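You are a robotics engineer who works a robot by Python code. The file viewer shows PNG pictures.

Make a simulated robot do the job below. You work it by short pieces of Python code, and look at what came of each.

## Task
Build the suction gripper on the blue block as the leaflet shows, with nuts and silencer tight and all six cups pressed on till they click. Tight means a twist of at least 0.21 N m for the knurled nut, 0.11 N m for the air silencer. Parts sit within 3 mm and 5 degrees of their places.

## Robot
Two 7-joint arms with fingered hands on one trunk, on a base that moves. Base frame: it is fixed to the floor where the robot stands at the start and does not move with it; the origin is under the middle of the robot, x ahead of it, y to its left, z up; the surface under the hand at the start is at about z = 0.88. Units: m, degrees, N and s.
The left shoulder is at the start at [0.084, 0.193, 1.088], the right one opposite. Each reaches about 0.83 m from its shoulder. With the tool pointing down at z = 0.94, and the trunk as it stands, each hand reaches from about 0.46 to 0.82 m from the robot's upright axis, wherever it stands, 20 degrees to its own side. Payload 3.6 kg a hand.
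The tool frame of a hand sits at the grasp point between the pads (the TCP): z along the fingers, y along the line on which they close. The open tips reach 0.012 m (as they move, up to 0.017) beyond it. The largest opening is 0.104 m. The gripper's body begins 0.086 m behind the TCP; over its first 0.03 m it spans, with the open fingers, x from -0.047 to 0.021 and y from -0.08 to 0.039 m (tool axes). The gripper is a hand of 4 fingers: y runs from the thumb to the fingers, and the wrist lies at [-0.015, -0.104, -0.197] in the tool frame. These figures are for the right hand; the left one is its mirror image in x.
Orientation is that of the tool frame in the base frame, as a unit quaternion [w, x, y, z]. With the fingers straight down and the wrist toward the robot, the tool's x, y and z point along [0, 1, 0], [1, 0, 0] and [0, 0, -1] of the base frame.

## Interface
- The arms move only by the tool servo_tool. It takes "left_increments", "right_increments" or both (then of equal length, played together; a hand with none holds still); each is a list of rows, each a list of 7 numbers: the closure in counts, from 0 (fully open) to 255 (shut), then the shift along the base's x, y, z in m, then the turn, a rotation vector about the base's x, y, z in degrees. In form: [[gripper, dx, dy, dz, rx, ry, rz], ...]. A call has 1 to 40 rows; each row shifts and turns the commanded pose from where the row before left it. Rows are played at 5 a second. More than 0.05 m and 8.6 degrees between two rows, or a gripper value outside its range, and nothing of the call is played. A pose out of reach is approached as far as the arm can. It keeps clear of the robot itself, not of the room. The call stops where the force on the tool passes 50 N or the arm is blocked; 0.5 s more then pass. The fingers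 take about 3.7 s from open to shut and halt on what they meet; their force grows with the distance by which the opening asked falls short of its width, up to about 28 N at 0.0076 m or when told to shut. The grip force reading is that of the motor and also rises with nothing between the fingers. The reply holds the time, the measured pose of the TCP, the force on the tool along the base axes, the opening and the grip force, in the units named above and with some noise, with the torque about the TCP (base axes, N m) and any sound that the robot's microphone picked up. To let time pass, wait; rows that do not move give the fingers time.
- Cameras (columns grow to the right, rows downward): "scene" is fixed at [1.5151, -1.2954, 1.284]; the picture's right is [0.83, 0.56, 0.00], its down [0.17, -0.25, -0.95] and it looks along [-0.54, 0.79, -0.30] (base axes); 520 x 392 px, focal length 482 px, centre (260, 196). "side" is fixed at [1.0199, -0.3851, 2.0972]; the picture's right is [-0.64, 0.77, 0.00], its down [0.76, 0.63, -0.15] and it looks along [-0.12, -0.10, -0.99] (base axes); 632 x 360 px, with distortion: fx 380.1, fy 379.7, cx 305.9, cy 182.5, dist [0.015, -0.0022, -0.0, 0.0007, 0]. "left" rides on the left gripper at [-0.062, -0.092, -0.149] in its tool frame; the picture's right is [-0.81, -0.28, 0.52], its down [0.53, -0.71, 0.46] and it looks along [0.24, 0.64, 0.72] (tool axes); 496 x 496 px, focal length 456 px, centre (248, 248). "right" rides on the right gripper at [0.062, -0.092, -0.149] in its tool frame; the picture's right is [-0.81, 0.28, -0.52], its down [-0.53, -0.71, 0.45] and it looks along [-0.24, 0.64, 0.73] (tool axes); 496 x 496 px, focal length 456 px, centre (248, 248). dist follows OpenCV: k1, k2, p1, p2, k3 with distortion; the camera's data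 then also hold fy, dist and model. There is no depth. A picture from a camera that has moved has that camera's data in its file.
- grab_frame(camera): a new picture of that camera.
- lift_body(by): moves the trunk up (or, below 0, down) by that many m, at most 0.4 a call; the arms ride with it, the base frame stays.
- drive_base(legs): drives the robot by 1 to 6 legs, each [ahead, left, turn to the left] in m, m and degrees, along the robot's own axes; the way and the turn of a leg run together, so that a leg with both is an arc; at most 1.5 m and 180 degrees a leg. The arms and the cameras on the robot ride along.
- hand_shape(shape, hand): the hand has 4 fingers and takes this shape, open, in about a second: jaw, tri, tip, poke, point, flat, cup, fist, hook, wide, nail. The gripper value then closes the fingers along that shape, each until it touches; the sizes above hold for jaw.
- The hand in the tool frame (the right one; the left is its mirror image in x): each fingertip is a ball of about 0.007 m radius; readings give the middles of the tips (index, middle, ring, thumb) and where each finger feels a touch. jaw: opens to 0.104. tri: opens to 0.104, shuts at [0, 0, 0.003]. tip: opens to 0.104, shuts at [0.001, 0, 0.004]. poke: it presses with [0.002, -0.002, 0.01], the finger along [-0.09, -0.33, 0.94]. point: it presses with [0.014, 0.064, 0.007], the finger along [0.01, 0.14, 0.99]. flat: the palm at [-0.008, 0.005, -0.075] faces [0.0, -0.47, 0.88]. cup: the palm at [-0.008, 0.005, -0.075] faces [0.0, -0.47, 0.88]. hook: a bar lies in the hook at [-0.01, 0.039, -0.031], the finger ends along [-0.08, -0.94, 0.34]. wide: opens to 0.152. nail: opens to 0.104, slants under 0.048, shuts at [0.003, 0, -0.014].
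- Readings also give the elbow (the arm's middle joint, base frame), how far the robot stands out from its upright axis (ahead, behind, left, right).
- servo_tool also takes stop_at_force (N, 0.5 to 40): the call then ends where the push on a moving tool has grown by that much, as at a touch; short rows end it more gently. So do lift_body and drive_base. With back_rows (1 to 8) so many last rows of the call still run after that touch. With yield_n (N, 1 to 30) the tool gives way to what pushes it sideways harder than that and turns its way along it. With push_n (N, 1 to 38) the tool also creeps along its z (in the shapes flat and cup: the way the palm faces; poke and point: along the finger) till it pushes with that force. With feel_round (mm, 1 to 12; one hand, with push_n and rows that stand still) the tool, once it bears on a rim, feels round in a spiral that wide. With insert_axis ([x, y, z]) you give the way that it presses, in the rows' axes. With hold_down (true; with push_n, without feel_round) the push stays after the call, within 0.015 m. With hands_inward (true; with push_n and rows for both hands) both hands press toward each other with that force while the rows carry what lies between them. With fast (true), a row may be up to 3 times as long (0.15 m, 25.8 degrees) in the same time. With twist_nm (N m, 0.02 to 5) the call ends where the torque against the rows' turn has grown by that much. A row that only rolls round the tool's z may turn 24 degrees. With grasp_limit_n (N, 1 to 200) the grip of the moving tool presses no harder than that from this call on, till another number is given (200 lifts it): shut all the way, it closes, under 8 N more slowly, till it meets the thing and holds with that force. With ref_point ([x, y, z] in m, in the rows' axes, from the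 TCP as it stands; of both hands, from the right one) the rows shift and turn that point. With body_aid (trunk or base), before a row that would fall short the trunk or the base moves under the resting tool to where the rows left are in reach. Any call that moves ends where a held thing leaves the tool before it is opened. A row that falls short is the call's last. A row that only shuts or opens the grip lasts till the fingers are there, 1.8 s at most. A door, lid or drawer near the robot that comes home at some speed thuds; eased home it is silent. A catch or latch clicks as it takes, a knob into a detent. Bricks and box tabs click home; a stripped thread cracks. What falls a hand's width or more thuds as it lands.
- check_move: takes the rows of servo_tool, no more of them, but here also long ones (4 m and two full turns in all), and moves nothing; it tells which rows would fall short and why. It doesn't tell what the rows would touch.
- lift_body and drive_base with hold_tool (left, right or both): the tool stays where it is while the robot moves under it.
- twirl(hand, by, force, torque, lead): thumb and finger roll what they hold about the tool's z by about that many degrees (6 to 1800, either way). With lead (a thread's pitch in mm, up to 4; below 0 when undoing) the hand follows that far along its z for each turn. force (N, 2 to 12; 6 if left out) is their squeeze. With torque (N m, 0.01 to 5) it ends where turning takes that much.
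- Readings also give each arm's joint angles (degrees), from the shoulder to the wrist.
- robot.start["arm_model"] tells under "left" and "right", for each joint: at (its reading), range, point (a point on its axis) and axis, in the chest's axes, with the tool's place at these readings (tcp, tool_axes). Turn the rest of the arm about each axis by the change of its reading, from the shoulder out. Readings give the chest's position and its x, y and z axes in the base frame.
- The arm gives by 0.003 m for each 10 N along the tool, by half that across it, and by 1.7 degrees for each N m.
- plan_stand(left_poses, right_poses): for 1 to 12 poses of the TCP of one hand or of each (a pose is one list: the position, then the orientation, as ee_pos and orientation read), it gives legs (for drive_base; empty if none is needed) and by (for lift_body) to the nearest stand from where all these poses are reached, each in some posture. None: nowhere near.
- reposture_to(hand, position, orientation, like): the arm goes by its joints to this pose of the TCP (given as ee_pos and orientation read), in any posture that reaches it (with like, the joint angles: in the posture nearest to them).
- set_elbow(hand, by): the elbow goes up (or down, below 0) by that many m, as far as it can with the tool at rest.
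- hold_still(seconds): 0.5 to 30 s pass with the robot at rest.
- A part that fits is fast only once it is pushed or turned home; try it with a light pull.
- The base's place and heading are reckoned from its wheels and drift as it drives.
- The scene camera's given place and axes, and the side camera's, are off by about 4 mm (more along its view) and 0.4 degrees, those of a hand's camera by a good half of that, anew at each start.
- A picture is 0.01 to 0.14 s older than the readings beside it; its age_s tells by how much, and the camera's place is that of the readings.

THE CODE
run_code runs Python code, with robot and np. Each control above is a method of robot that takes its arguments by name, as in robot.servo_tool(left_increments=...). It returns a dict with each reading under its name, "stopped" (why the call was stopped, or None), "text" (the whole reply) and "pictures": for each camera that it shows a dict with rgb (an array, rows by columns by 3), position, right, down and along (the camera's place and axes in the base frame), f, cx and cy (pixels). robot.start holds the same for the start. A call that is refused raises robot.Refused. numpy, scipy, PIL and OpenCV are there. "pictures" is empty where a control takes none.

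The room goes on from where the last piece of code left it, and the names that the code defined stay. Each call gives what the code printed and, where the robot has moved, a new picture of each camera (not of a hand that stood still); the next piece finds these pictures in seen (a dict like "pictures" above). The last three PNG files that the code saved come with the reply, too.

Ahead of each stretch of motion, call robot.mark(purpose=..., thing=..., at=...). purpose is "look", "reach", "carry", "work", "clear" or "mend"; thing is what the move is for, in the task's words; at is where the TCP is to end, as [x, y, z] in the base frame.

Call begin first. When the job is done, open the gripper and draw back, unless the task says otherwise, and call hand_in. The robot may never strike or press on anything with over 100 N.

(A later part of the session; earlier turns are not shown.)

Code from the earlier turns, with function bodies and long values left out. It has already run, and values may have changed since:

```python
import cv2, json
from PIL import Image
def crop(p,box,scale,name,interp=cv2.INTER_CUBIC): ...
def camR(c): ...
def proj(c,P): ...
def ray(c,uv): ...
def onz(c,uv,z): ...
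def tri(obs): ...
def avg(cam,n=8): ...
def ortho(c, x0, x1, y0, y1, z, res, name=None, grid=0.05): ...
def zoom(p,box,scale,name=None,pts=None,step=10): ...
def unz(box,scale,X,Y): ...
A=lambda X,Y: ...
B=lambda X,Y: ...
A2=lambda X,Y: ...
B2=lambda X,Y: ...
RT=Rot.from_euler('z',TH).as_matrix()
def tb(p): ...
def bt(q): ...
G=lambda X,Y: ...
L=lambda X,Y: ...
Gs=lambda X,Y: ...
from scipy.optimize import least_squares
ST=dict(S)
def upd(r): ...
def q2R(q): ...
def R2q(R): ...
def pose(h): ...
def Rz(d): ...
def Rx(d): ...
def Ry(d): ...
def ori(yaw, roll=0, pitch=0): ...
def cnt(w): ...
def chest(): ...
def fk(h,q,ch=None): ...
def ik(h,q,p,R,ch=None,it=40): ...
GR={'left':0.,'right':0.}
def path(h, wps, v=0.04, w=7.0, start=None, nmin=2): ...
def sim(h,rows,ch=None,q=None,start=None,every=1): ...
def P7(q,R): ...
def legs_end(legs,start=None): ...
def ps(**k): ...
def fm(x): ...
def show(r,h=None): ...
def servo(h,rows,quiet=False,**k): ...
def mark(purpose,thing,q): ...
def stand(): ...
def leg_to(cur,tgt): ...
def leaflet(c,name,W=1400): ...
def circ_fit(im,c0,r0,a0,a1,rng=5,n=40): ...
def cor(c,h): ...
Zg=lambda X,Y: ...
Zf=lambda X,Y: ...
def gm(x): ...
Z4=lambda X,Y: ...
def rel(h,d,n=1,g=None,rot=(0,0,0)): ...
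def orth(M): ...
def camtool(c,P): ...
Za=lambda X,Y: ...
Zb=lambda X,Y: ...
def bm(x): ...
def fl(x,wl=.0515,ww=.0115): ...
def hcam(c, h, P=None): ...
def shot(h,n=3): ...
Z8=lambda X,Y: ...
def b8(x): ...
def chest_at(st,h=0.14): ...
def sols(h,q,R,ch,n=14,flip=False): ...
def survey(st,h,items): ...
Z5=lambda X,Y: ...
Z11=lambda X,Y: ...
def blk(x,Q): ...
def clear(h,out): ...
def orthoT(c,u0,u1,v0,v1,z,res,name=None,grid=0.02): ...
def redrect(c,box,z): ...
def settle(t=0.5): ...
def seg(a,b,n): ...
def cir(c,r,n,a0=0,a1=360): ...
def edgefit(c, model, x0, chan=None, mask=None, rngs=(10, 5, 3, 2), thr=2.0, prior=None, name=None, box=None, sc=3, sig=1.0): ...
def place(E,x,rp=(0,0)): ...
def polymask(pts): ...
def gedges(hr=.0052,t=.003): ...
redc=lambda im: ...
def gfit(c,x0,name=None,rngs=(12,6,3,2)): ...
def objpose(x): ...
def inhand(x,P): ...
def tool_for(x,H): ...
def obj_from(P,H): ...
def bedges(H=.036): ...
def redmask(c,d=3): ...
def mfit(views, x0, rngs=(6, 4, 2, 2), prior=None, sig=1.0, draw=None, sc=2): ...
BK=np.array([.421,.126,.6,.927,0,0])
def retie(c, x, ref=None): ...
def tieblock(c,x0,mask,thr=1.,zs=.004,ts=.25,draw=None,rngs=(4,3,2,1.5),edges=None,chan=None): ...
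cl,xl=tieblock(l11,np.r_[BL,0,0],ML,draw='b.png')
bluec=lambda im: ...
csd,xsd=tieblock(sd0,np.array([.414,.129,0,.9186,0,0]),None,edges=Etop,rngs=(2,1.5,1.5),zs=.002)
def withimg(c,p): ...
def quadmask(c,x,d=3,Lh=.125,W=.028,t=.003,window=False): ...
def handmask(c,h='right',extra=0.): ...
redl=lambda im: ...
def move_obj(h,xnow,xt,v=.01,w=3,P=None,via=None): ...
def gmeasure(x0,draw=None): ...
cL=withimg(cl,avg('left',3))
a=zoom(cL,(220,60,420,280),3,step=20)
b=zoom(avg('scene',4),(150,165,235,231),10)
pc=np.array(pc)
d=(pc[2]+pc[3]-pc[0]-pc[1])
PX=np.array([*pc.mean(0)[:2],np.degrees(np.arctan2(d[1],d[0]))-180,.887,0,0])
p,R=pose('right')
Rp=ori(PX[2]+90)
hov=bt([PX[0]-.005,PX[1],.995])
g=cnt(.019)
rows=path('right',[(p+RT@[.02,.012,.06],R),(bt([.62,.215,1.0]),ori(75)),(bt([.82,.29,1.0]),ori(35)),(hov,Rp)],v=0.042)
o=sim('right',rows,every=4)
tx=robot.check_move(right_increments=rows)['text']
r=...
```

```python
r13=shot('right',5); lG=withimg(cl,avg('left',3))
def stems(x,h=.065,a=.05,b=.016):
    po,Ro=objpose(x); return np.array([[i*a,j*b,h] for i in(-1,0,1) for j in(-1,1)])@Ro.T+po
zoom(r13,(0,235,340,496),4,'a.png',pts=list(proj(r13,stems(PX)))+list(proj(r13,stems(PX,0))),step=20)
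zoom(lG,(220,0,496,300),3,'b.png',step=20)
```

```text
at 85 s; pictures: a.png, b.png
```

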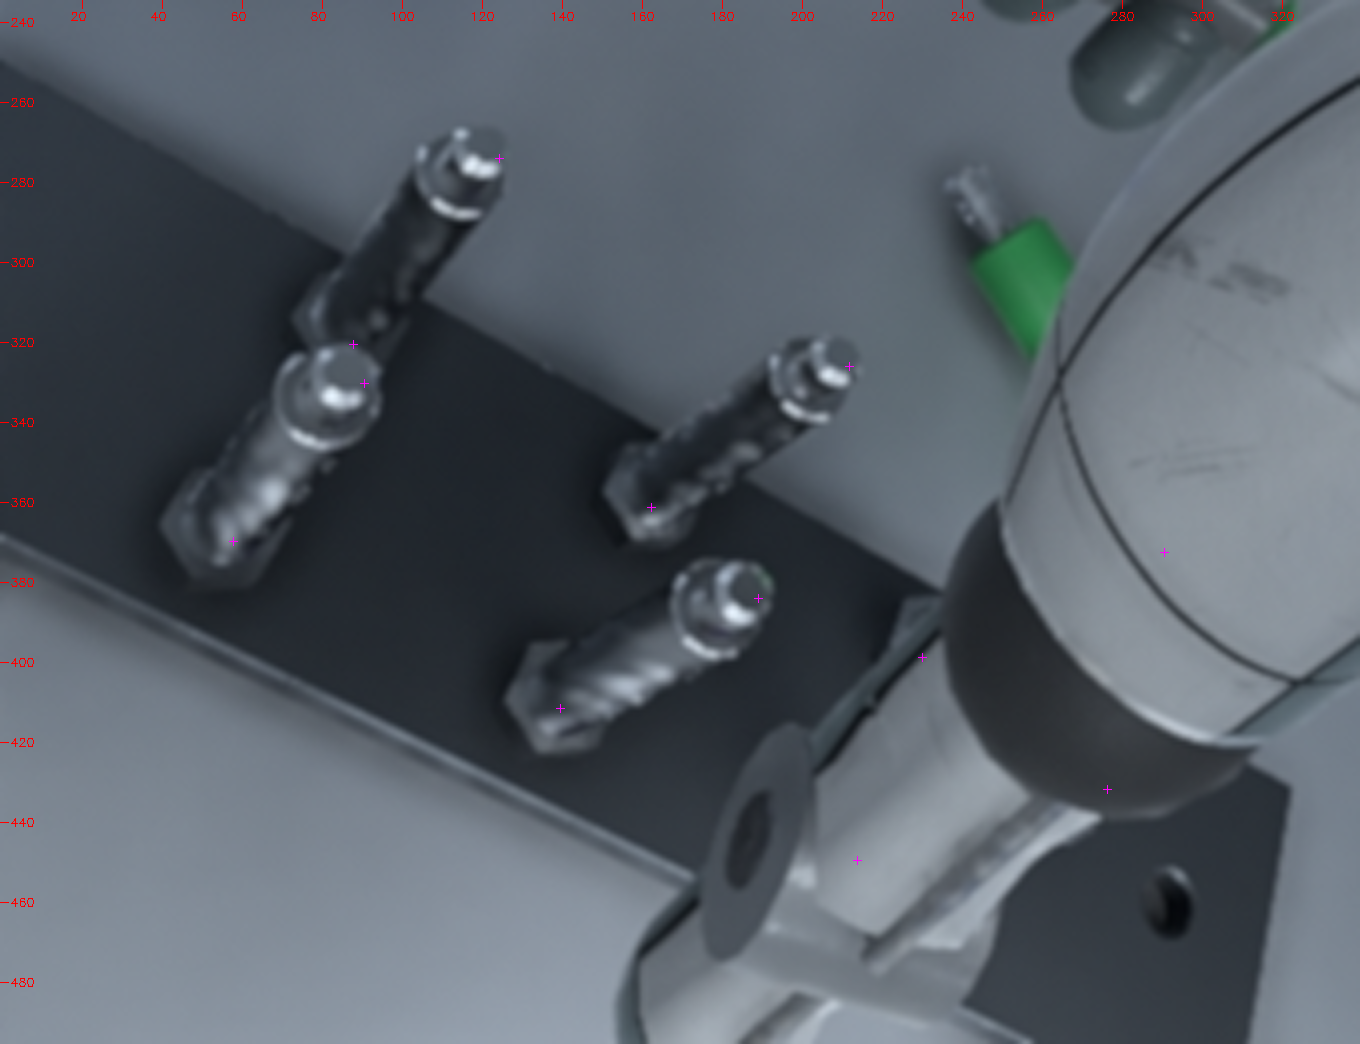

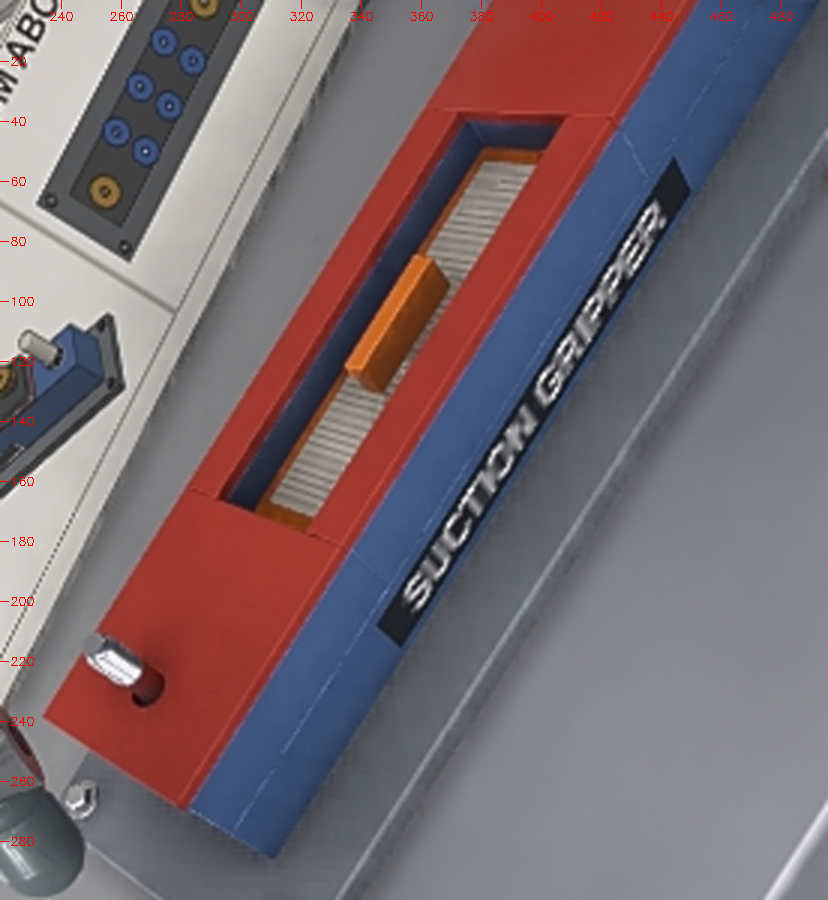

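```python
Z=lambda X,Y:unz((0,235),4,X,Y)
op=np.array([Z(*a) for a in [(343,371),(483,146),(748,584),(836,355),(326,399),(459,176),(718,608),(811,379),(1168,903),(1292,788),(226,525),(562,697),(652,494)]])
def pm(x):
    X=np.r_[x[:4],0,0]; h1,h2,h3,a,b=x[4:]; po,Ro=objpose(X)
    return np.vstack([stems(X,h1,a,b)[:4],stems(X,h2,a,b)[:4],np.array([[.105,0,0],[.125,.028,0]])@Ro.T+po,stems(X,h3,a,b)[[0,2,3]]])
f=least_squares(lambda x:np.r_[(proj(r13,pm(x))-op).ravel(),(x[3]-.8865)/.002],np.r_[PX[:4],.065,.057,.006,.05,.016]); print(f.x,np.abs(f.fun).max())
dep=(pm(f.x)[6]-r13['position'])@r13['along']; print('dia',98/4*dep/456,54/4*dep/456)
PX[:4]=f.x[:4]; SD=f.x[4:]
```

```text
[  0.9344   0.3256 -78.4086   0.8878   0.0668   0.0583   0.0064   0.0501   0.0158] 1.2718206350372157
dia 0.011303818135735194 0.006228634482956128
at 85 s; pictures: none, as the robot has not moved
```

```python
Rp=ori(PX[2]+90); pg=bt([PX[0],PX[1],.935])-Rp@[0,-.001,0]
mark('reach','stem plate',pg)
r=servo('right',path('right',[(pg+[0,0,.03],Rp,cnt(.07)),(pg,Rp,cnt(.058))],v=0.02))
r=settle(); print(r['right_width'],r['right_fingertips'],r.get('right_touch'))
r14=shot('right',4); p,R=pose('right')
zoom(r14,(100,200,340,496),4,'a.png',pts=list(proj(r14,stems(PX,.0668)))+list(proj(r14,stems(PX,.045)))+list(proj(r14,p+np.array(ST['right_fingertips'])@R.T)),step=20)
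```

```text
t 87.6 stopped None
right tcp [0.937  0.324  0.9348] y [ 0.981  0.196 -0.001] z [-0.001 -0.002 -1.   ] F [-0.9  1.  -0.4] T [ 0.02 -0.01 -0.01] w 0.0605 gf 0.1
  q [99.7, 67.2, -91.0, 90.5, 54.1, -98.2, 123.4] elb [1.012 0.066 1.199] tips [[0.0075, 0.0357, 0.0038], [-0.0091, 0.0363, 0.004], [-0.0252, -0.0072, -0.0544], [0.0005, -0.0378, 0.002]]
   {"right joints allow a turn about the tool's z of": [90.0, -200.0], 'trunk travel left (down, up)': [-0.457, 0.079], 'robot x, y, heading': [0.7326, -0.9382, 83.0], 'stands out': [0.562, 0.26, 0.521, 0.554], 'chest position': [0.7391, -0.9024, 1.2371], 'stops so far': 1}
0.0581 [[0.0081, 0.0355, 0.0039], [-0.0091, 0.0363, 0.004], [-0.0252, -0.0072, -0.0544], [-0.0004, -0.0372, 0.0028]] None
at 88 s; pictures: scene, right, side, a.png
```

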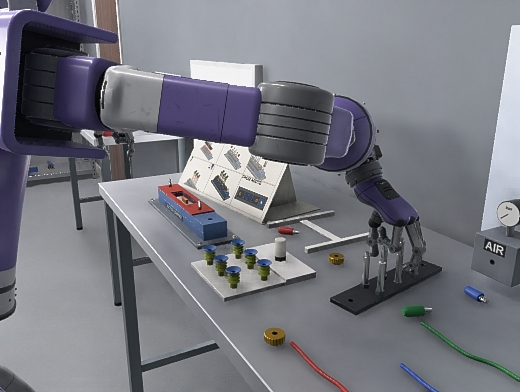

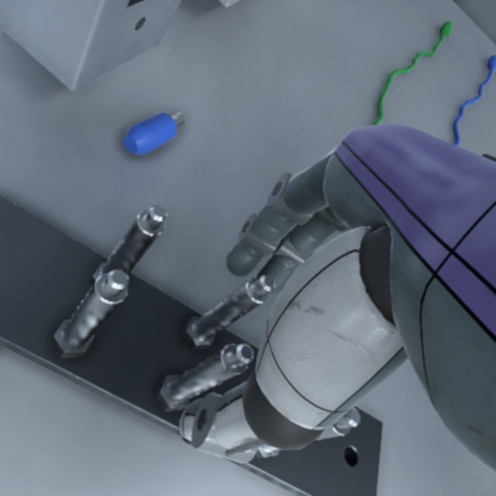

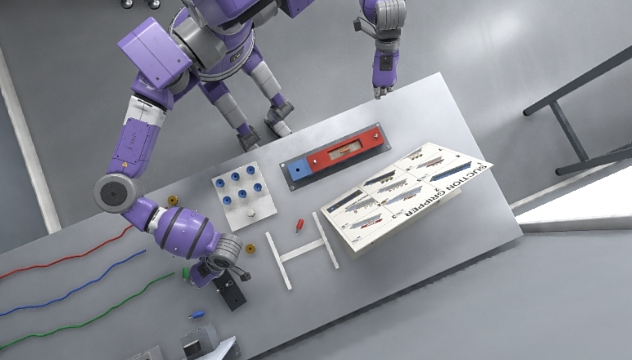

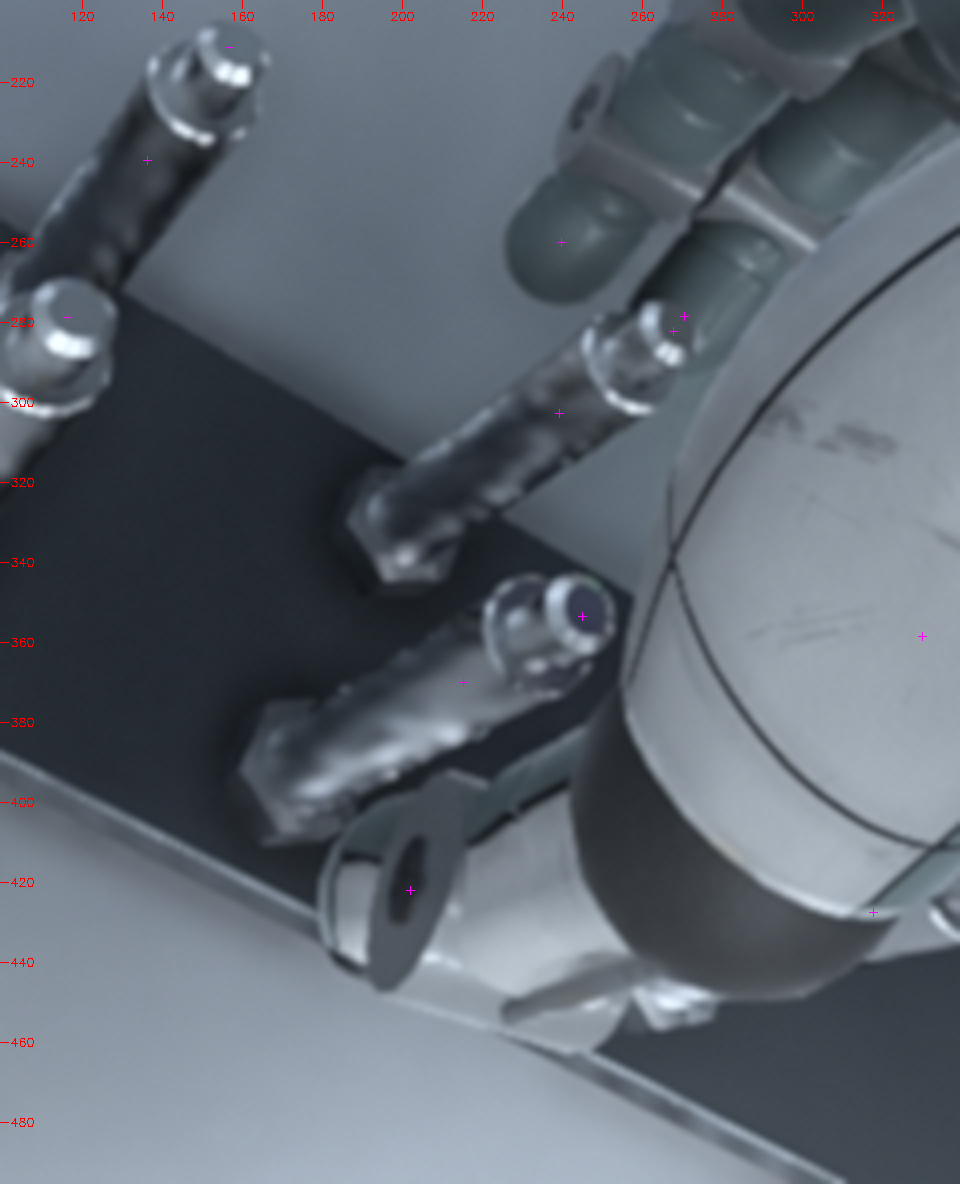

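```python
d=bt([PX[0],PX[1],.935])-(p+R@[-.0003,-.0007,0]); d[2]=0; print(d@RT)
r=servo('right',rel('right',d@RT,1,g=cnt(.052))+rel('right',[0,0,0],3,g=255),grasp_limit_n=20)
r15=shot('right',3)
```

```text
[-0.0017  0.002   0.    ]
t 90.4 stopped None
right tcp [0.9344 0.326  0.9353] y [ 0.981  0.194 -0.001] z [-0.001 -0.002 -1.   ] F [1.  0.3 0.7] T [-0.01 -0.03 -0.07] w 0.0158 gf 17.1
  q [99.7, 66.6, -90.9, 89.9, 54.1, -98.3, 123.4] elb [1.009 0.069 1.196] tips [[0.0085, 0.0111, 0.0017], [-0.009, 0.0105, 0.0011], [-0.025, -0.0062, -0.0641], [0.001, -0.006, 0.0001]]
   {'left_mean force': [-0.01, 0.22, -0.29], 'right_mean force': [-0.14, -0.01, 0.08], 'right_touch': [[0.0044, 0.0091, 0.0015], [-0.0055, 0.0071, 0.0005], None, [0.0005, -0.0013, -0.0005]], "right joints allow a turn about the tool's z of": [80.0, -190.0], 'trunk travel left (down, up)': [-0.457, 0.079], 'robot x, y, heading': [0.7327, -0.9382, 82.9], 'stands out': [0.565, 0.26, 0.521, 0.538], 'chest position': [0.7392, -0.9024, 1.2371], 'stops so far': 1}
at 90 s; pictures: scene, right, side
```

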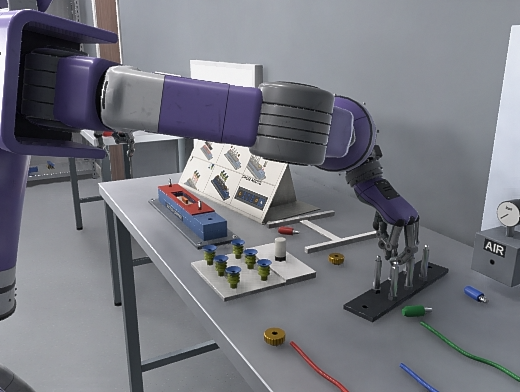

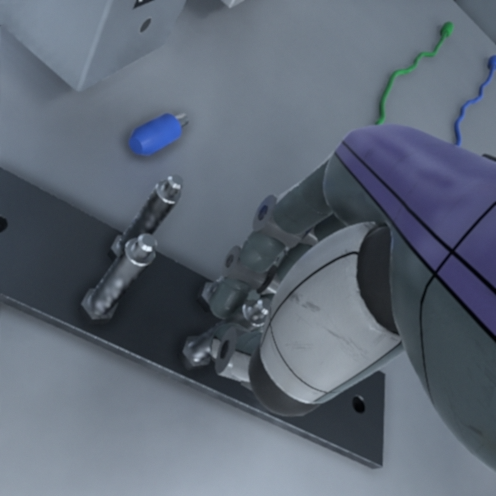

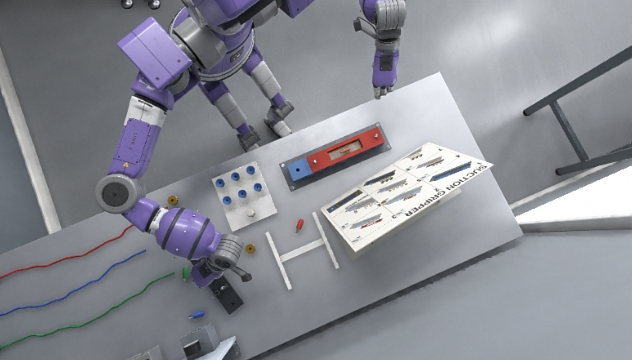

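```python
p,R=pose('right')
mark('mend','stem plate',p+R@[0,.019,0]+[0,0,-.043])
g=cnt(.021)
r=servo('right',rel('right',[0,0,0],1,g=g)+rel('right',[0,0,.034],4,g=g),stop_at_force=4)
r16=shot('right',4)
def pedges(t=.006,hr=.0048):
    return np.vstack([seg([-.125,.028,0],[.125,.028,0],60),seg([-.125,-.028,-t],[.125,-.028,-t],60),seg([-.125,-.028,0],[-.125,.028,0],20),seg([.125,-.028,0],[.125,.028,0],20),cir([-.105,0,0],hr,20),cir([.105,0,0],hr,20)])
PX2=PX+[.019,.004,0,0,0,0]
zoom(r16,(0,150,420,496),3,'a.png',pts=list(proj(r16,stems(PX2,.0668)))+list(proj(r16,place(pedges(),PX2)[::4,:3])),step=20)
```

```text
t 92.8 stopped None
right tcp [0.933  0.3253 0.9693] y [ 0.981  0.194 -0.001] z [-0.001 -0.002 -1.   ] F [-1.  -0.4 -0.2] T [-0.04  0.01  0.01] w 0.0207 gf 0.0
  q [102.6, 67.8, -88.6, 91.8, 54.9, -102.6, 121.1] elb [1.01  0.066 1.208] tips [[0.0092, 0.0169, 0.0037], [-0.0092, 0.0162, 0.0035], [-0.0253, -0.0067, -0.0571], [-0.0003, -0.0188, 0.0022]]
   {"right joints allow a turn about the tool's z of": [90.0, -200.0], 'trunk travel left (down, up)': [-0.457, 0.079], 'robot x, y, heading': [0.7326, -0.9382, 83.0], 'stands out': [0.564, 0.26, 0.521, 0.54], 'chest position': [0.7391, -0.9023, 1.2371], 'stops so far': 1}
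at 93 s; pictures: scene, right, side, a.png
```

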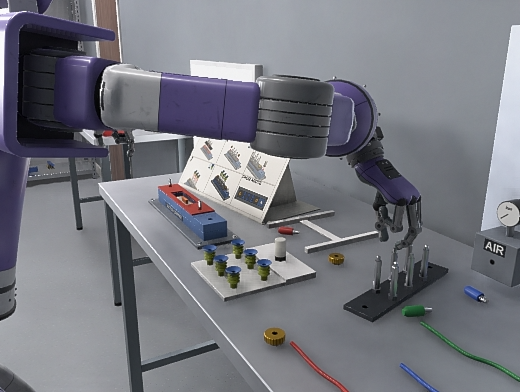

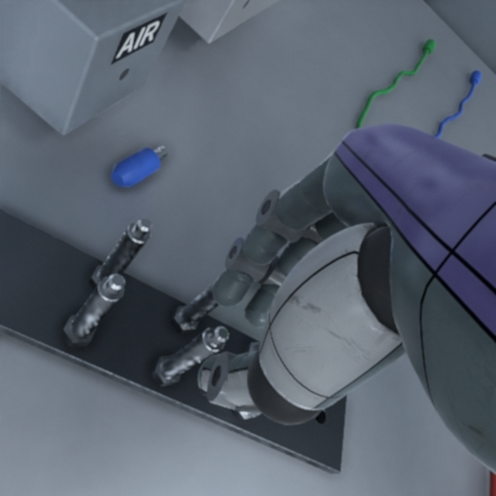

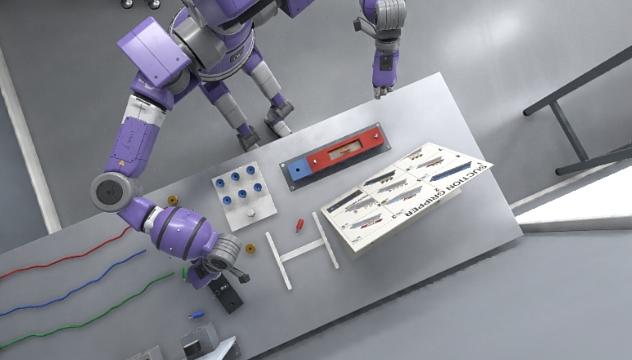

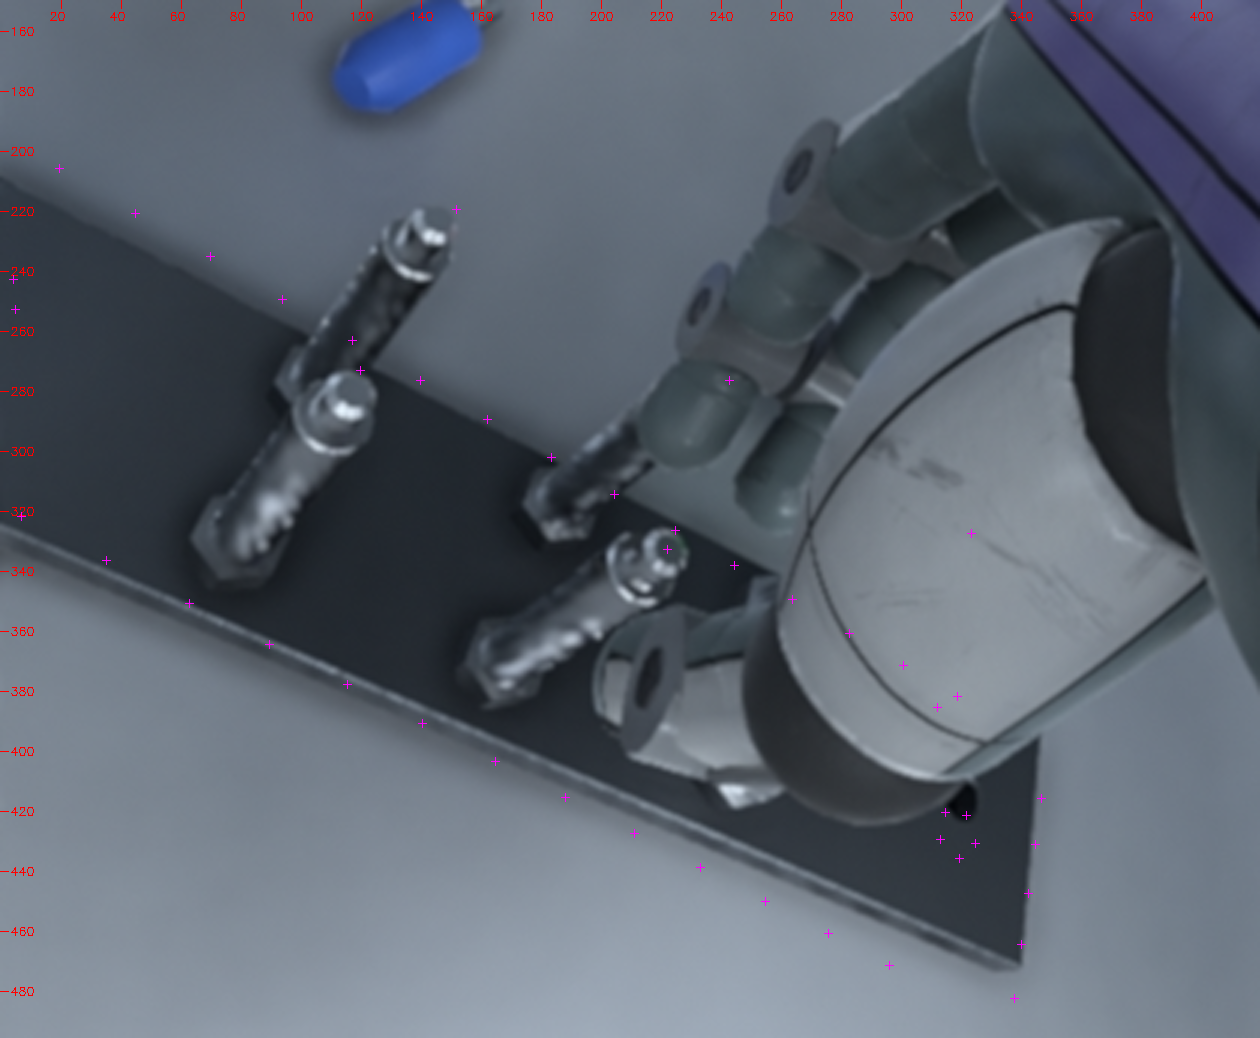

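```python
Z=lambda X,Y:unz((0,150),3,X,Y)
op=np.array([Z(*a) for a in [(348,391),(433,223),(666,546),(333,419),(417,250),(640,569),(1022,964),(961,800),(1001,972)]])
def pm(x):
    X=np.r_[x[:4],0,0]; po,Ro=objpose(X)
    return np.vstack([stems(X,.0668)[:3],stems(X,.0583)[:3],np.array([[.125,-.028,0],[.105,0,0],[.125,-.028,-x[4]]])@Ro.T+po])
f=least_squares(lambda x:np.r_[(proj(r16,pm(x))-op).ravel(),(x[3]-.887)/.002],np.r_[PX2[:4],.006]); print(f.x,np.abs(f.fun).max()); PX[:4]=f.x[:4]
Rp=ori(PX[2]+90); pg=bt([PX[0],PX[1],.892])-Rp@[-.0003,-.0007,0]
r=servo('right',path('right',[(np.r_[pg[:2],.968],Rp,cnt(.07)),(pg+[0,0,.03],Rp,cnt(.072))],v=0.02),quiet=True); print(r['stopped'],r['right_width'])
r=servo('right',rel('right',[0,0,-.032],7),stop_at_force=2.5)
r17=shot('right',4); zoom(avg('scene',4),(335,200,455,330),8,'b.png')
```

```text
[  0.9534   0.3304 -74.1992   0.8872   0.0059] 1.6235143988185996
None 0.0714
t 97.5 stopped stopped in row 7 (right hand): the force on the tool changed by as much as was asked; the commanded pose now lies on the row's line, as far along as the tool got
right tcp [0.955  0.3298 0.8923] y [0.96  0.281 0.002] z [ 0.002 -0.001 -1.   ] F [-0.1  0.4  1.2] T [-0.01 -0.   -0.02] w 0.0715 gf 0.0
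  q [95.4, 67.5, -93.3, 86.9, 50.8, -88.3, 120.2] elb [1.014 0.062 1.184] tips [[0.0093, 0.0421, 0.0038], [-0.0089, 0.0432, 0.0044], [-0.0253, -0.0067, -0.0571], [0.0003, -0.0451, 0.0029]]
   {'right_touch': [None, [-0.0127, 0.0428, 0.0117], None, None], "right joints allow a turn about the tool's z of": [70.0, -80.0], 'trunk travel left (down, up)': [-0.458, 0.078], 'robot x, y, heading': [0.7327, -0.9382, 83.0], 'stands out': [0.553, 0.26, 0.521, 0.579], 'chest position': [0.739, -0.9024, 1.2371], 'stops so far': 1, 'stopped in row 7 (right hand)': "the force on the tool changed by as much as was asked; the commanded pose now lies on the row's line, as far along as the tool got"}
at 98 s; pictures: scene, right, side, b.png
```

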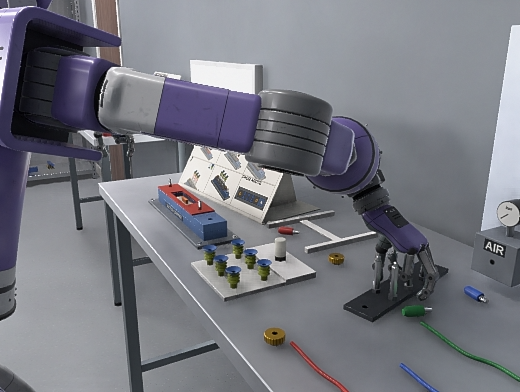

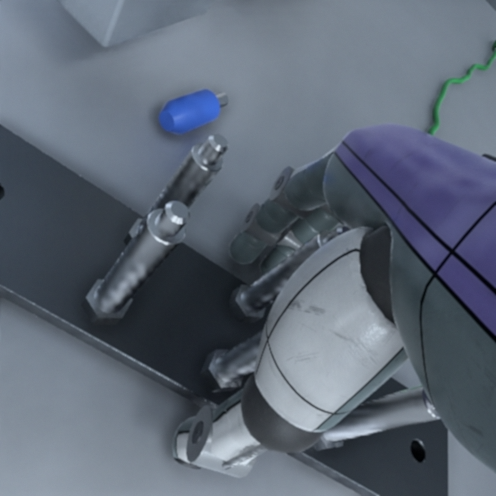

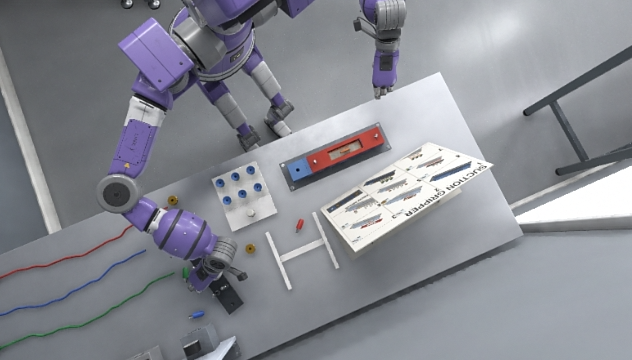

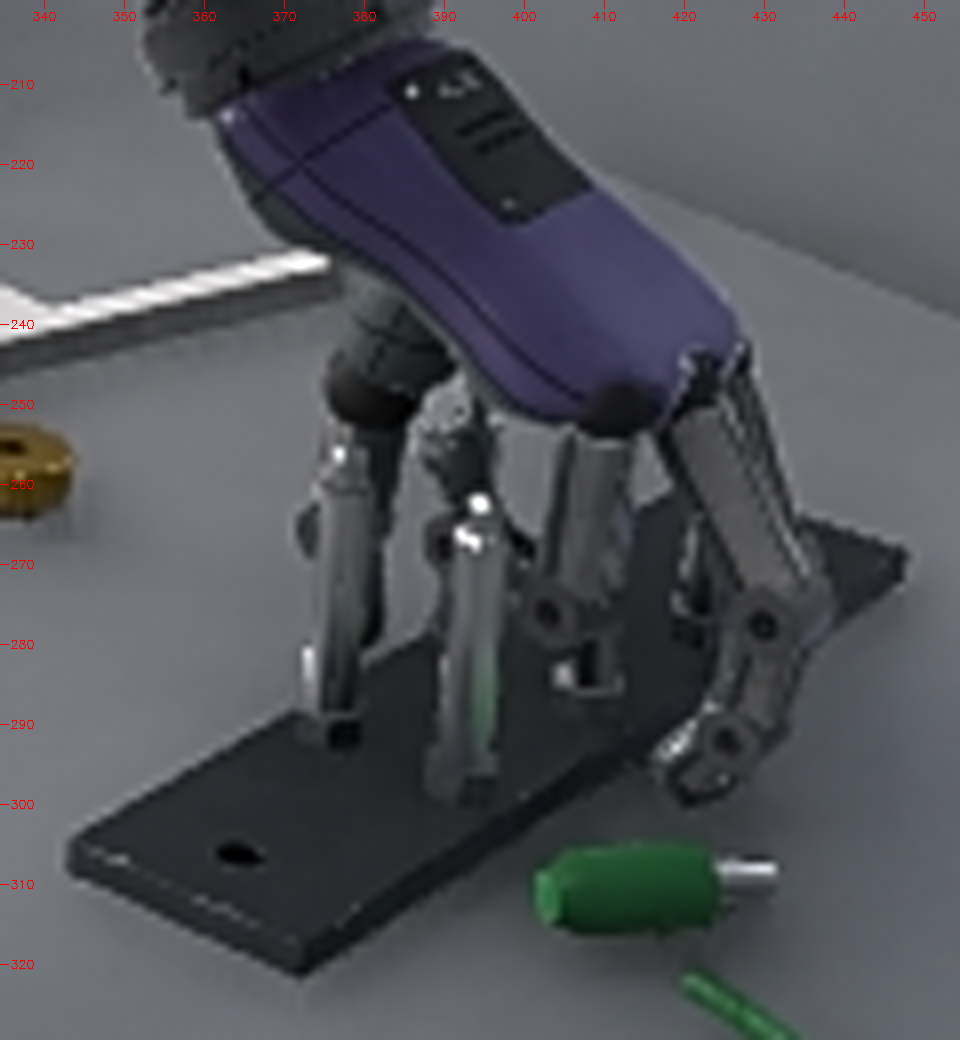

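```python
p,R=pose('right'); rv=(R@[-1.0,0,0])@RT
r=servo('right',rel('right',[-.001,0,-.0003],1,g=cnt(.064),rot=rv)+rel('right',[0,0,0],3,g=255),grasp_limit_n=16,push_n=2)
r18=shot('right',3)
```

```text
t 99.0 stopped None
right tcp [0.9539 0.3325 0.8932] y [0.96  0.281 0.015] z [ 0.014  0.007 -1.   ] F [-0.7  0.4  2.8] T [-0.03  0.01 -0.02] w 0.0499 gf 16.5
  q [95.4, 67.3, -93.4, 87.3, 50.2, -89.0, 120.8] elb [1.011 0.06  1.186] tips [[0.0075, 0.0326, 0.0037], [-0.0085, 0.0313, 0.0034], [-0.0246, -0.0048, -0.0645], [0.0001, -0.0325, 0.0029]]
   {'left_mean force': [0.1, -0.04, 0.12], 'right_mean force': [-0.17, 0.54, 2.47], 'right_touch': [[0.0081, 0.0287, 0.0052], [-0.0083, 0.0284, 0.0047], None, [-0.0002, -0.0283, 0.0054]], "right joints allow a turn about the tool's z of": [80.0, -80.0], 'trunk travel left (down, up)': [-0.458, 0.078], 'robot x, y, heading': [0.7327, -0.9382, 83.0], 'stands out': [0.553, 0.26, 0.521, 0.572], 'chest position': [0.7389, -0.9025, 1.2372], 'stops so far': 1}
at 99 s; pictures: scene, right, side
```

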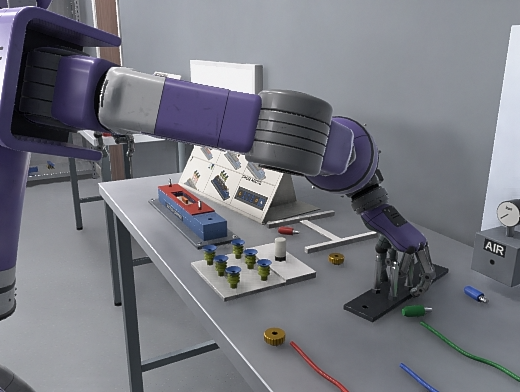

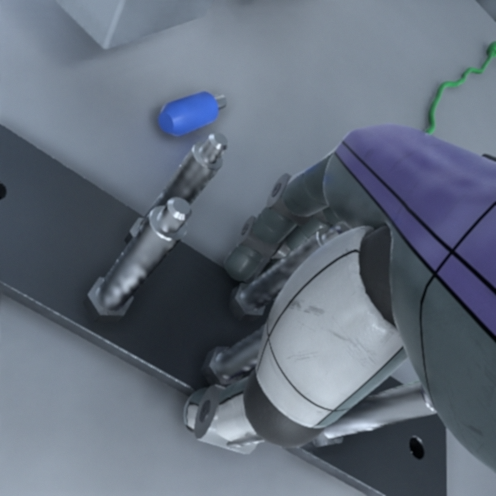

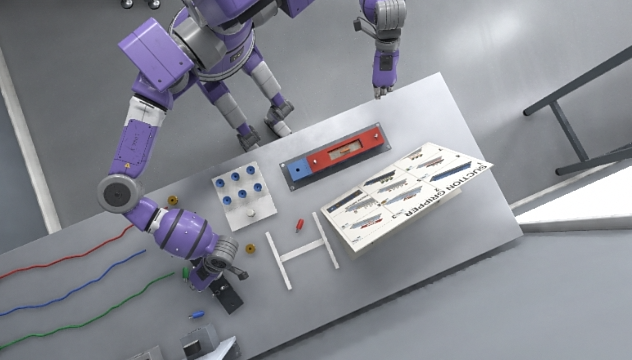

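```python
mark('carry','stem plate',bt([.421,.126,.943]))
r=servo('right',rel('right',[0,0,.003],1)+rel('right',[0,0,.009],2))
a=avg('right',3); r=settle(.7); print(r['right_mean force'],r['right_width'],r['right_touch']); r19=shot('right',3)
def flow(c1,c2,pts):
    g1=cv2.cvtColor(c1['rgb'],cv2.COLOR_RGB2GRAY); g2=cv2.cvtColor(c2['rgb'],cv2.COLOR_RGB2GRAY); p0=np.array(pts,np.float32)[:,None]
    p1,st,_=cv2.calcOpticalFlowPyrLK(g1,g2,p0,None,winSize=(21,21),maxLevel=2); return (p1-p0)[:,0].round(2).tolist()
FP=[(178,210),(416,448),(108,297),(218,365)]
print(flow(r18,a,FP),flow(a,r19,FP))
```

```text
t 100.2 stopped None
right tcp [0.9544 0.3324 0.9038] y [0.96  0.278 0.018] z [ 0.018  0.005 -1.   ] F [0.8 1.4 1.7] T [ 0.   -0.18 -0.02] w 0.0358 gf 15.9
  q [96.3, 67.6, -92.7, 87.9, 50.2, -90.5, 120.0] elb [1.009 0.063 1.189] tips [[0.0091, 0.0199, 0.0027], [-0.0102, 0.0266, 0.0028], [-0.0248, -0.0042, -0.0645], [-0.0005, -0.0228, 0.0014]]
   {'right_touch': [[0.0049, 0.0218, 0.0093], [-0.0065, 0.0252, 0.0114], None, [0.001, -0.0186, 0.003]], "right joints allow a turn about the tool's z of": [80.0, -90.0], 'trunk travel left (down, up)': [-0.458, 0.078], 'robot x, y, heading': [0.7327, -0.9382, 82.9], 'stands out': [0.554, 0.26, 0.521, 0.569], 'chest position': [0.7392, -0.9025, 1.2372], 'stops so far': 1}
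[0.96, 0.7, 1.32] 0.0325 [[0.0063, 0.0224, 0.0099], [-0.0067, 0.025, 0.0113], None, [0.0001, -0.018, 0.0033]]
[[-5.170000076293945, 16.940000534057617], [-13.930000305175781, -5.179999828338623], [-0.4399999976158142, 8.380000114440918], [-5.159999847412109, 3.259999990463257]] [[-0.8100000023841858, -0.23999999463558197], [-1.5700000524520874, -0.550000011920929], [-0.4399999976158142, -0.7300000190734863], [-0.10999999940395355, -1.0199999809265137]]
at 101 s; pictures: scene, right, side
```

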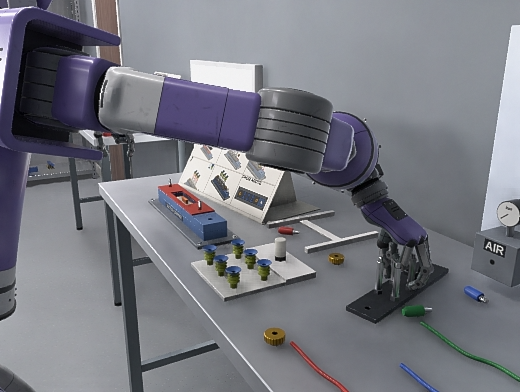

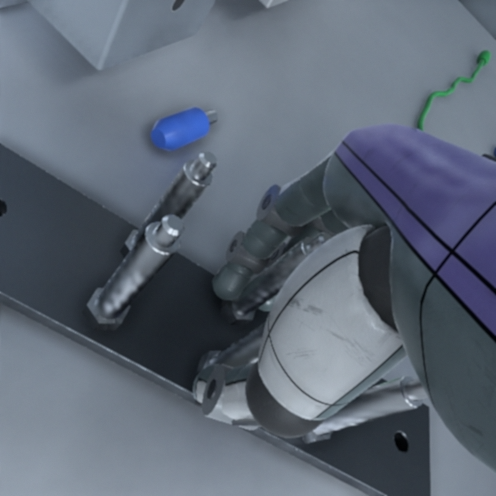

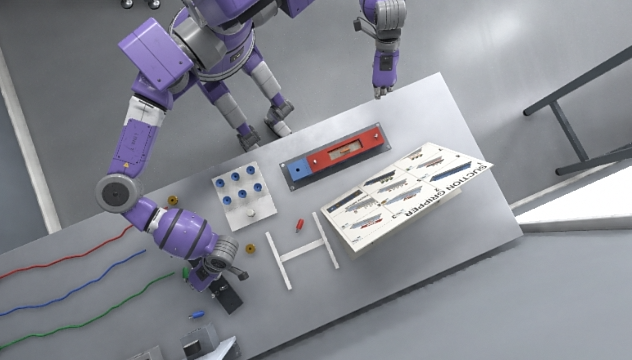

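```python
p,R=pose('right')
mark('mend','stem plate',np.r_[p[:2],.934])
GR['right']=cnt(.03)
rows=rel('right',[0,0,-.002],1,g=cnt(.038))+rel('right',[0,0,0],1,g=cnt(.048))+rel('right',[0,0,.002],1,g=cnt(.062))
r=servo('right',rows,quiet=True); print(r['stopped'],r['right_width'],r.get('right_touch'),[k for k in r if 'sound' in k])
r=servo('right',path('right',[(np.r_[p[:2],.934],ori(PX[2]+90),cnt(.056))],v=.012))
r20=shot('right',4); p,R=pose('right')
zoom(r20,(0,170,420,496),3,'a.png',pts=list(proj(r20,stems(PX,.0668)))+list(proj(r20,place(pedges(),PX)[::4,:3])),step=20)
```

```text
None 0.0599 None []
t 103.8 stopped None
right tcp [0.953  0.3324 0.934 ] y [0.963 0.271 0.007] z [ 0.006  0.004 -1.   ] F [-0.1  0.7  0.3] T [ 0.01  0.03 -0.03] w 0.0558 gf 0.2
  q [98.7, 69.2, -90.2, 89.8, 51.7, -94.2, 117.8] elb [1.017 0.058 1.196] tips [[0.0076, 0.0346, 0.004], [-0.0094, 0.0351, 0.0046], [-0.0244, -0.0074, -0.0549], [0.0002, -0.0357, 0.0028]]
   {"right joints allow a turn about the tool's z of": [80.0, -180.0], 'trunk travel left (down, up)': [-0.458, 0.078], 'robot x, y, heading': [0.7326, -0.9382, 83.0], 'stands out': [0.555, 0.26, 0.521, 0.573], 'chest position': [0.7391, -0.9024, 1.2372], 'stops so far': 1}
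at 104 s; pictures: scene, right, side, a.png
```

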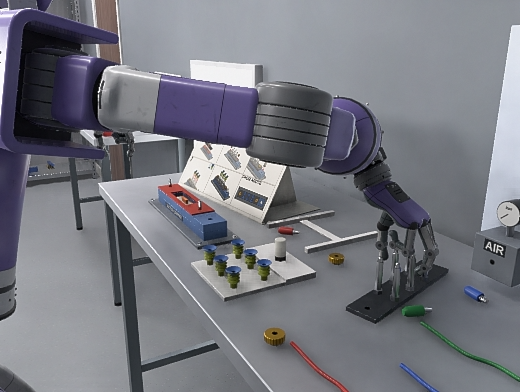

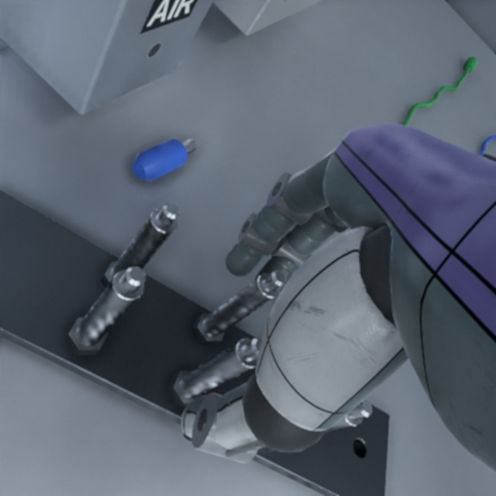

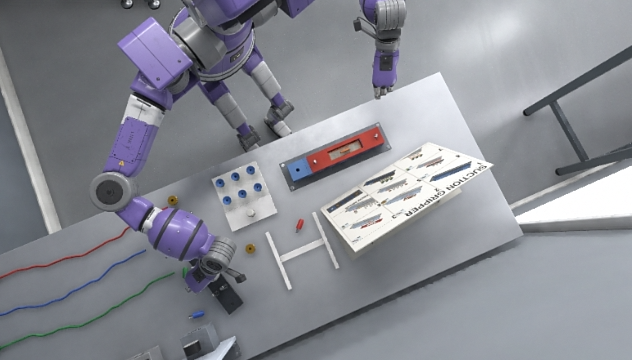

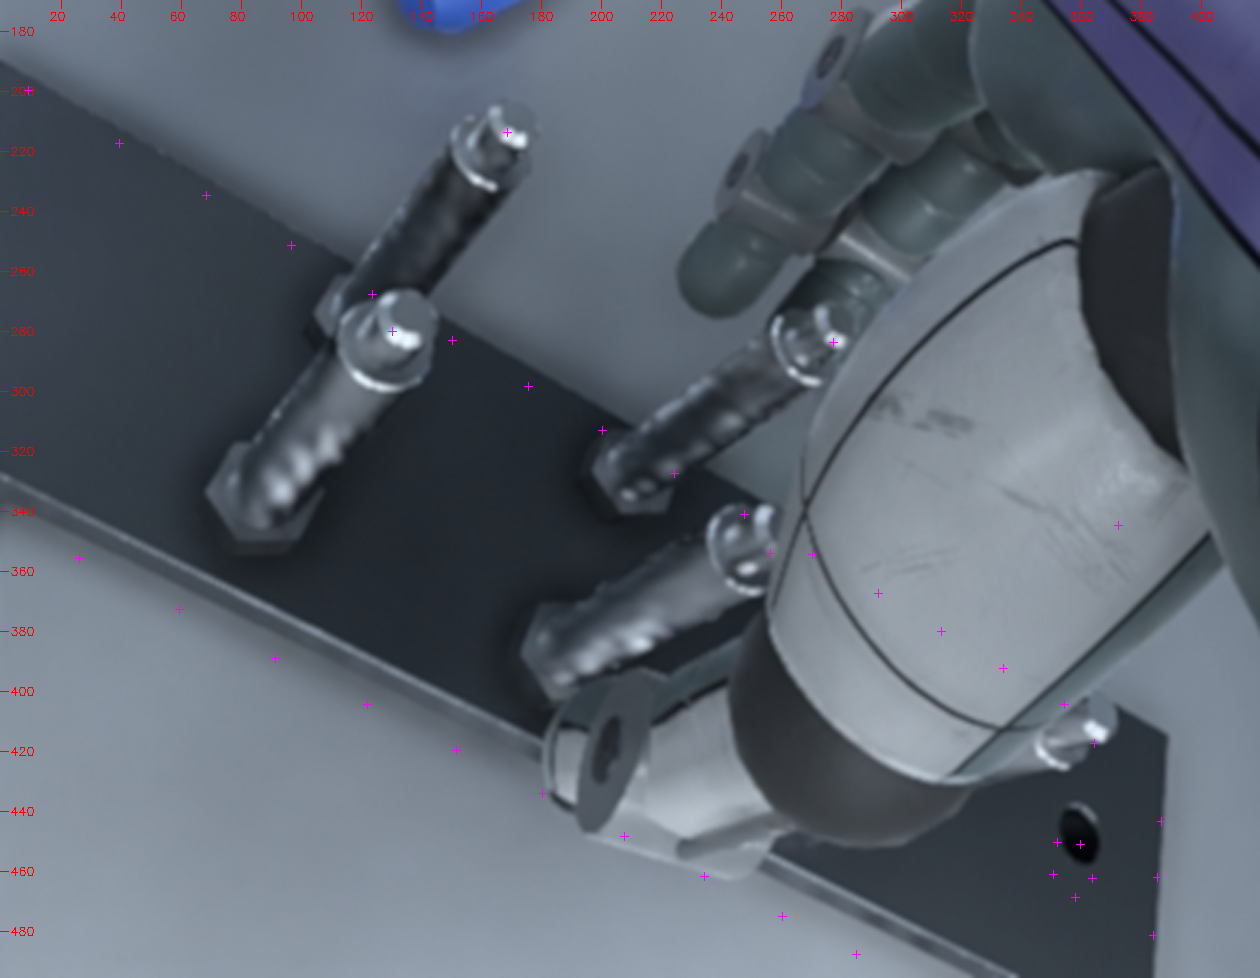

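```python
Z=lambda X,Y:unz((0,170),3,X,Y)
op=np.array([Z(*a) for a in [(409,311),(513,120),(385,345),(490,150),(812,346),(751,549),(1078,833),(1169,736)]])
def pm(x):
    X=np.r_[x[:4],0,0]; po,Ro=objpose(X)
    return np.vstack([stems(X,.0668)[:2],stems(X,.0583)[:4],np.array([[.105,0,0],[.125,.028,0]])@Ro.T+po])
f=least_squares(lambda x:np.r_[(proj(r20,pm(x))-op).ravel(),(x[3]-.887)/.002],PX[:4]); print(f.x,np.abs(f.fun).max()); PX[:4]=f.x[:4]
Rp=ori(PX[2]+90); pg=bt([PX[0],PX[1],.931])-Rp@[-.0004,.0012,0]
rows=path('right',[(pg,Rp,cnt(.05))],v=.004)+rel('right',[0,0,0],3,g=cnt(.032))
r=servo('right',rows,grasp_limit_n=10)
r21=shot('right',3)
```

```text
[  0.9643   0.3305 -74.7093   0.8779] 67.21838765042776
t 106.8 stopped None
right tcp [0.9648 0.3297 0.9309] y [ 0.965  0.263 -0.004] z [-0.004 -0.    -1.   ] F [0.3 0.8 0.5] T [ 0.05 -0.02  0.  ] w 0.0349 gf 4.0
  q [98.1, 70.6, -89.9, 89.4, 52.2, -93.0, 117.0] elb [1.022 0.052 1.198] tips [[0.0087, 0.0234, 0.0043], [-0.0091, 0.0196, 0.0036], [-0.0251, -0.0059, -0.0634], [0.0, -0.0287, 0.0025]]
   {'left_mean force': [-0.17, 0.25, -0.12], 'right_mean force': [0.19, 0.26, 0.3], 'right_touch': [[0.007, 0.019, 0.0038], None, None, [0.0017, -0.0218, 0.0035]], "right joints allow a turn about the tool's z of": [80.0, -90.0], 'trunk travel left (down, up)': [-0.458, 0.078], 'robot x, y, heading': [0.7327, -0.9382, 82.9], 'stands out': [0.55, 0.26, 0.521, 0.575], 'chest position': [0.7392, -0.9024, 1.2372], 'stops so far': 1}
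at 107 s; pictures: scene, right, side
```

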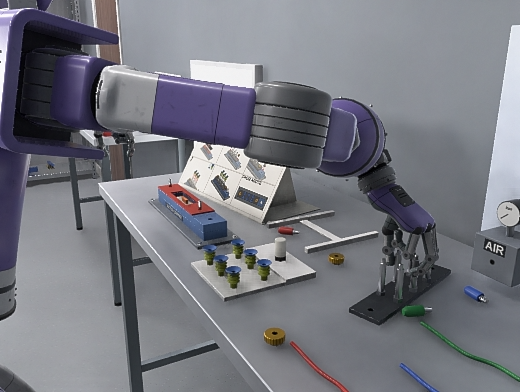

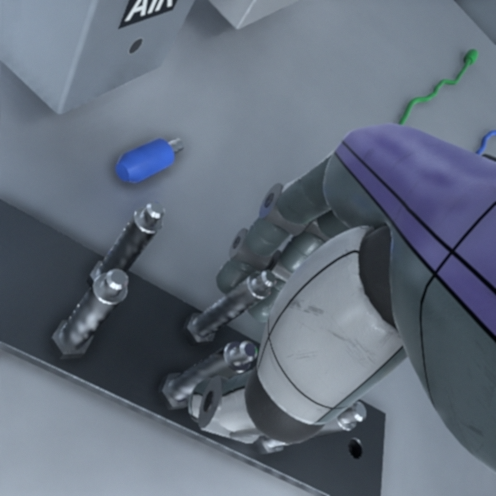

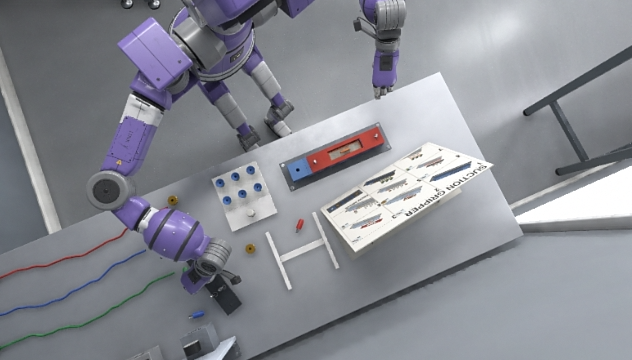

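```python
op2=op[[0,1,2,3,5,4,6,7]]
f=least_squares(lambda x:np.r_[(proj(r20,pm(x))-op2).ravel(),(x[3]-.887)/.002],PX[:4]); print('before',f.x,np.abs(f.fun).max())
MRt=polymask([(496,150),(400,115),(340,125),(262,185),(208,270),(210,345),(180,400),(190,440),(250,465),(330,450),(372,430),(372,400),(400,365),(430,410),(496,496)])
gray=lambda im:im.mean(2)
def stemmask(c,x,d=2):
    H,Wd=c['rgb'].shape[:2]; m=np.zeros((H,Wd),np.uint8)
    for a,b in zip(stems(x,0),stems(x,.066)):
        dep=(b-c['position'])@c['along']; ua,ub=proj(c,[a,b]).round().astype(int); cv2.line(m,tuple(int(t) for t in ua),tuple(int(t) for t in ub),1,int(.014*c['f']/dep)+2*d)
    return m>0
PE=pedges()
x0=np.r_[f.x,0,0]+[.007,.002,0,0,0,0]
x,n,e=mfit([(r21,lambda x:place(PE,x,x[4:]),gray,MRt|stemmask(r21,x0),2,1)],x0,rngs=(8,4,2,2),prior=lambda y:np.r_[(y[3]-.887)/.0005,y[4:]/.1],draw='a.png'); print(x,n,e)
print('in hand',inhand(x,r21['P'])); print(proj(r21,stems(x,.0668)))
```

```text
before [  0.9569   0.3309 -73.0301   0.888 ] 1.6085671014864715
[  0.9712   0.3253 -72.6971   0.8776  -0.0076   0.0029] [84] 0.118
in hand (array([-0.006 ,  0.0052,  0.0533]), array([[-0.9994,  0.0359,  0.0009],
       [ 0.0359,  0.9993, -0.0042],
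       [-0.0011, -0.0042, -1.    ]]))
[[139.7162 287.416 ]
 [173.0339 221.4297]
 [259.9696 353.2304]
 [277.9611 284.8302]
 [362.5102 409.3507]
 [368.9887 339.832 ]]
at 107 s; pictures: a.png
```

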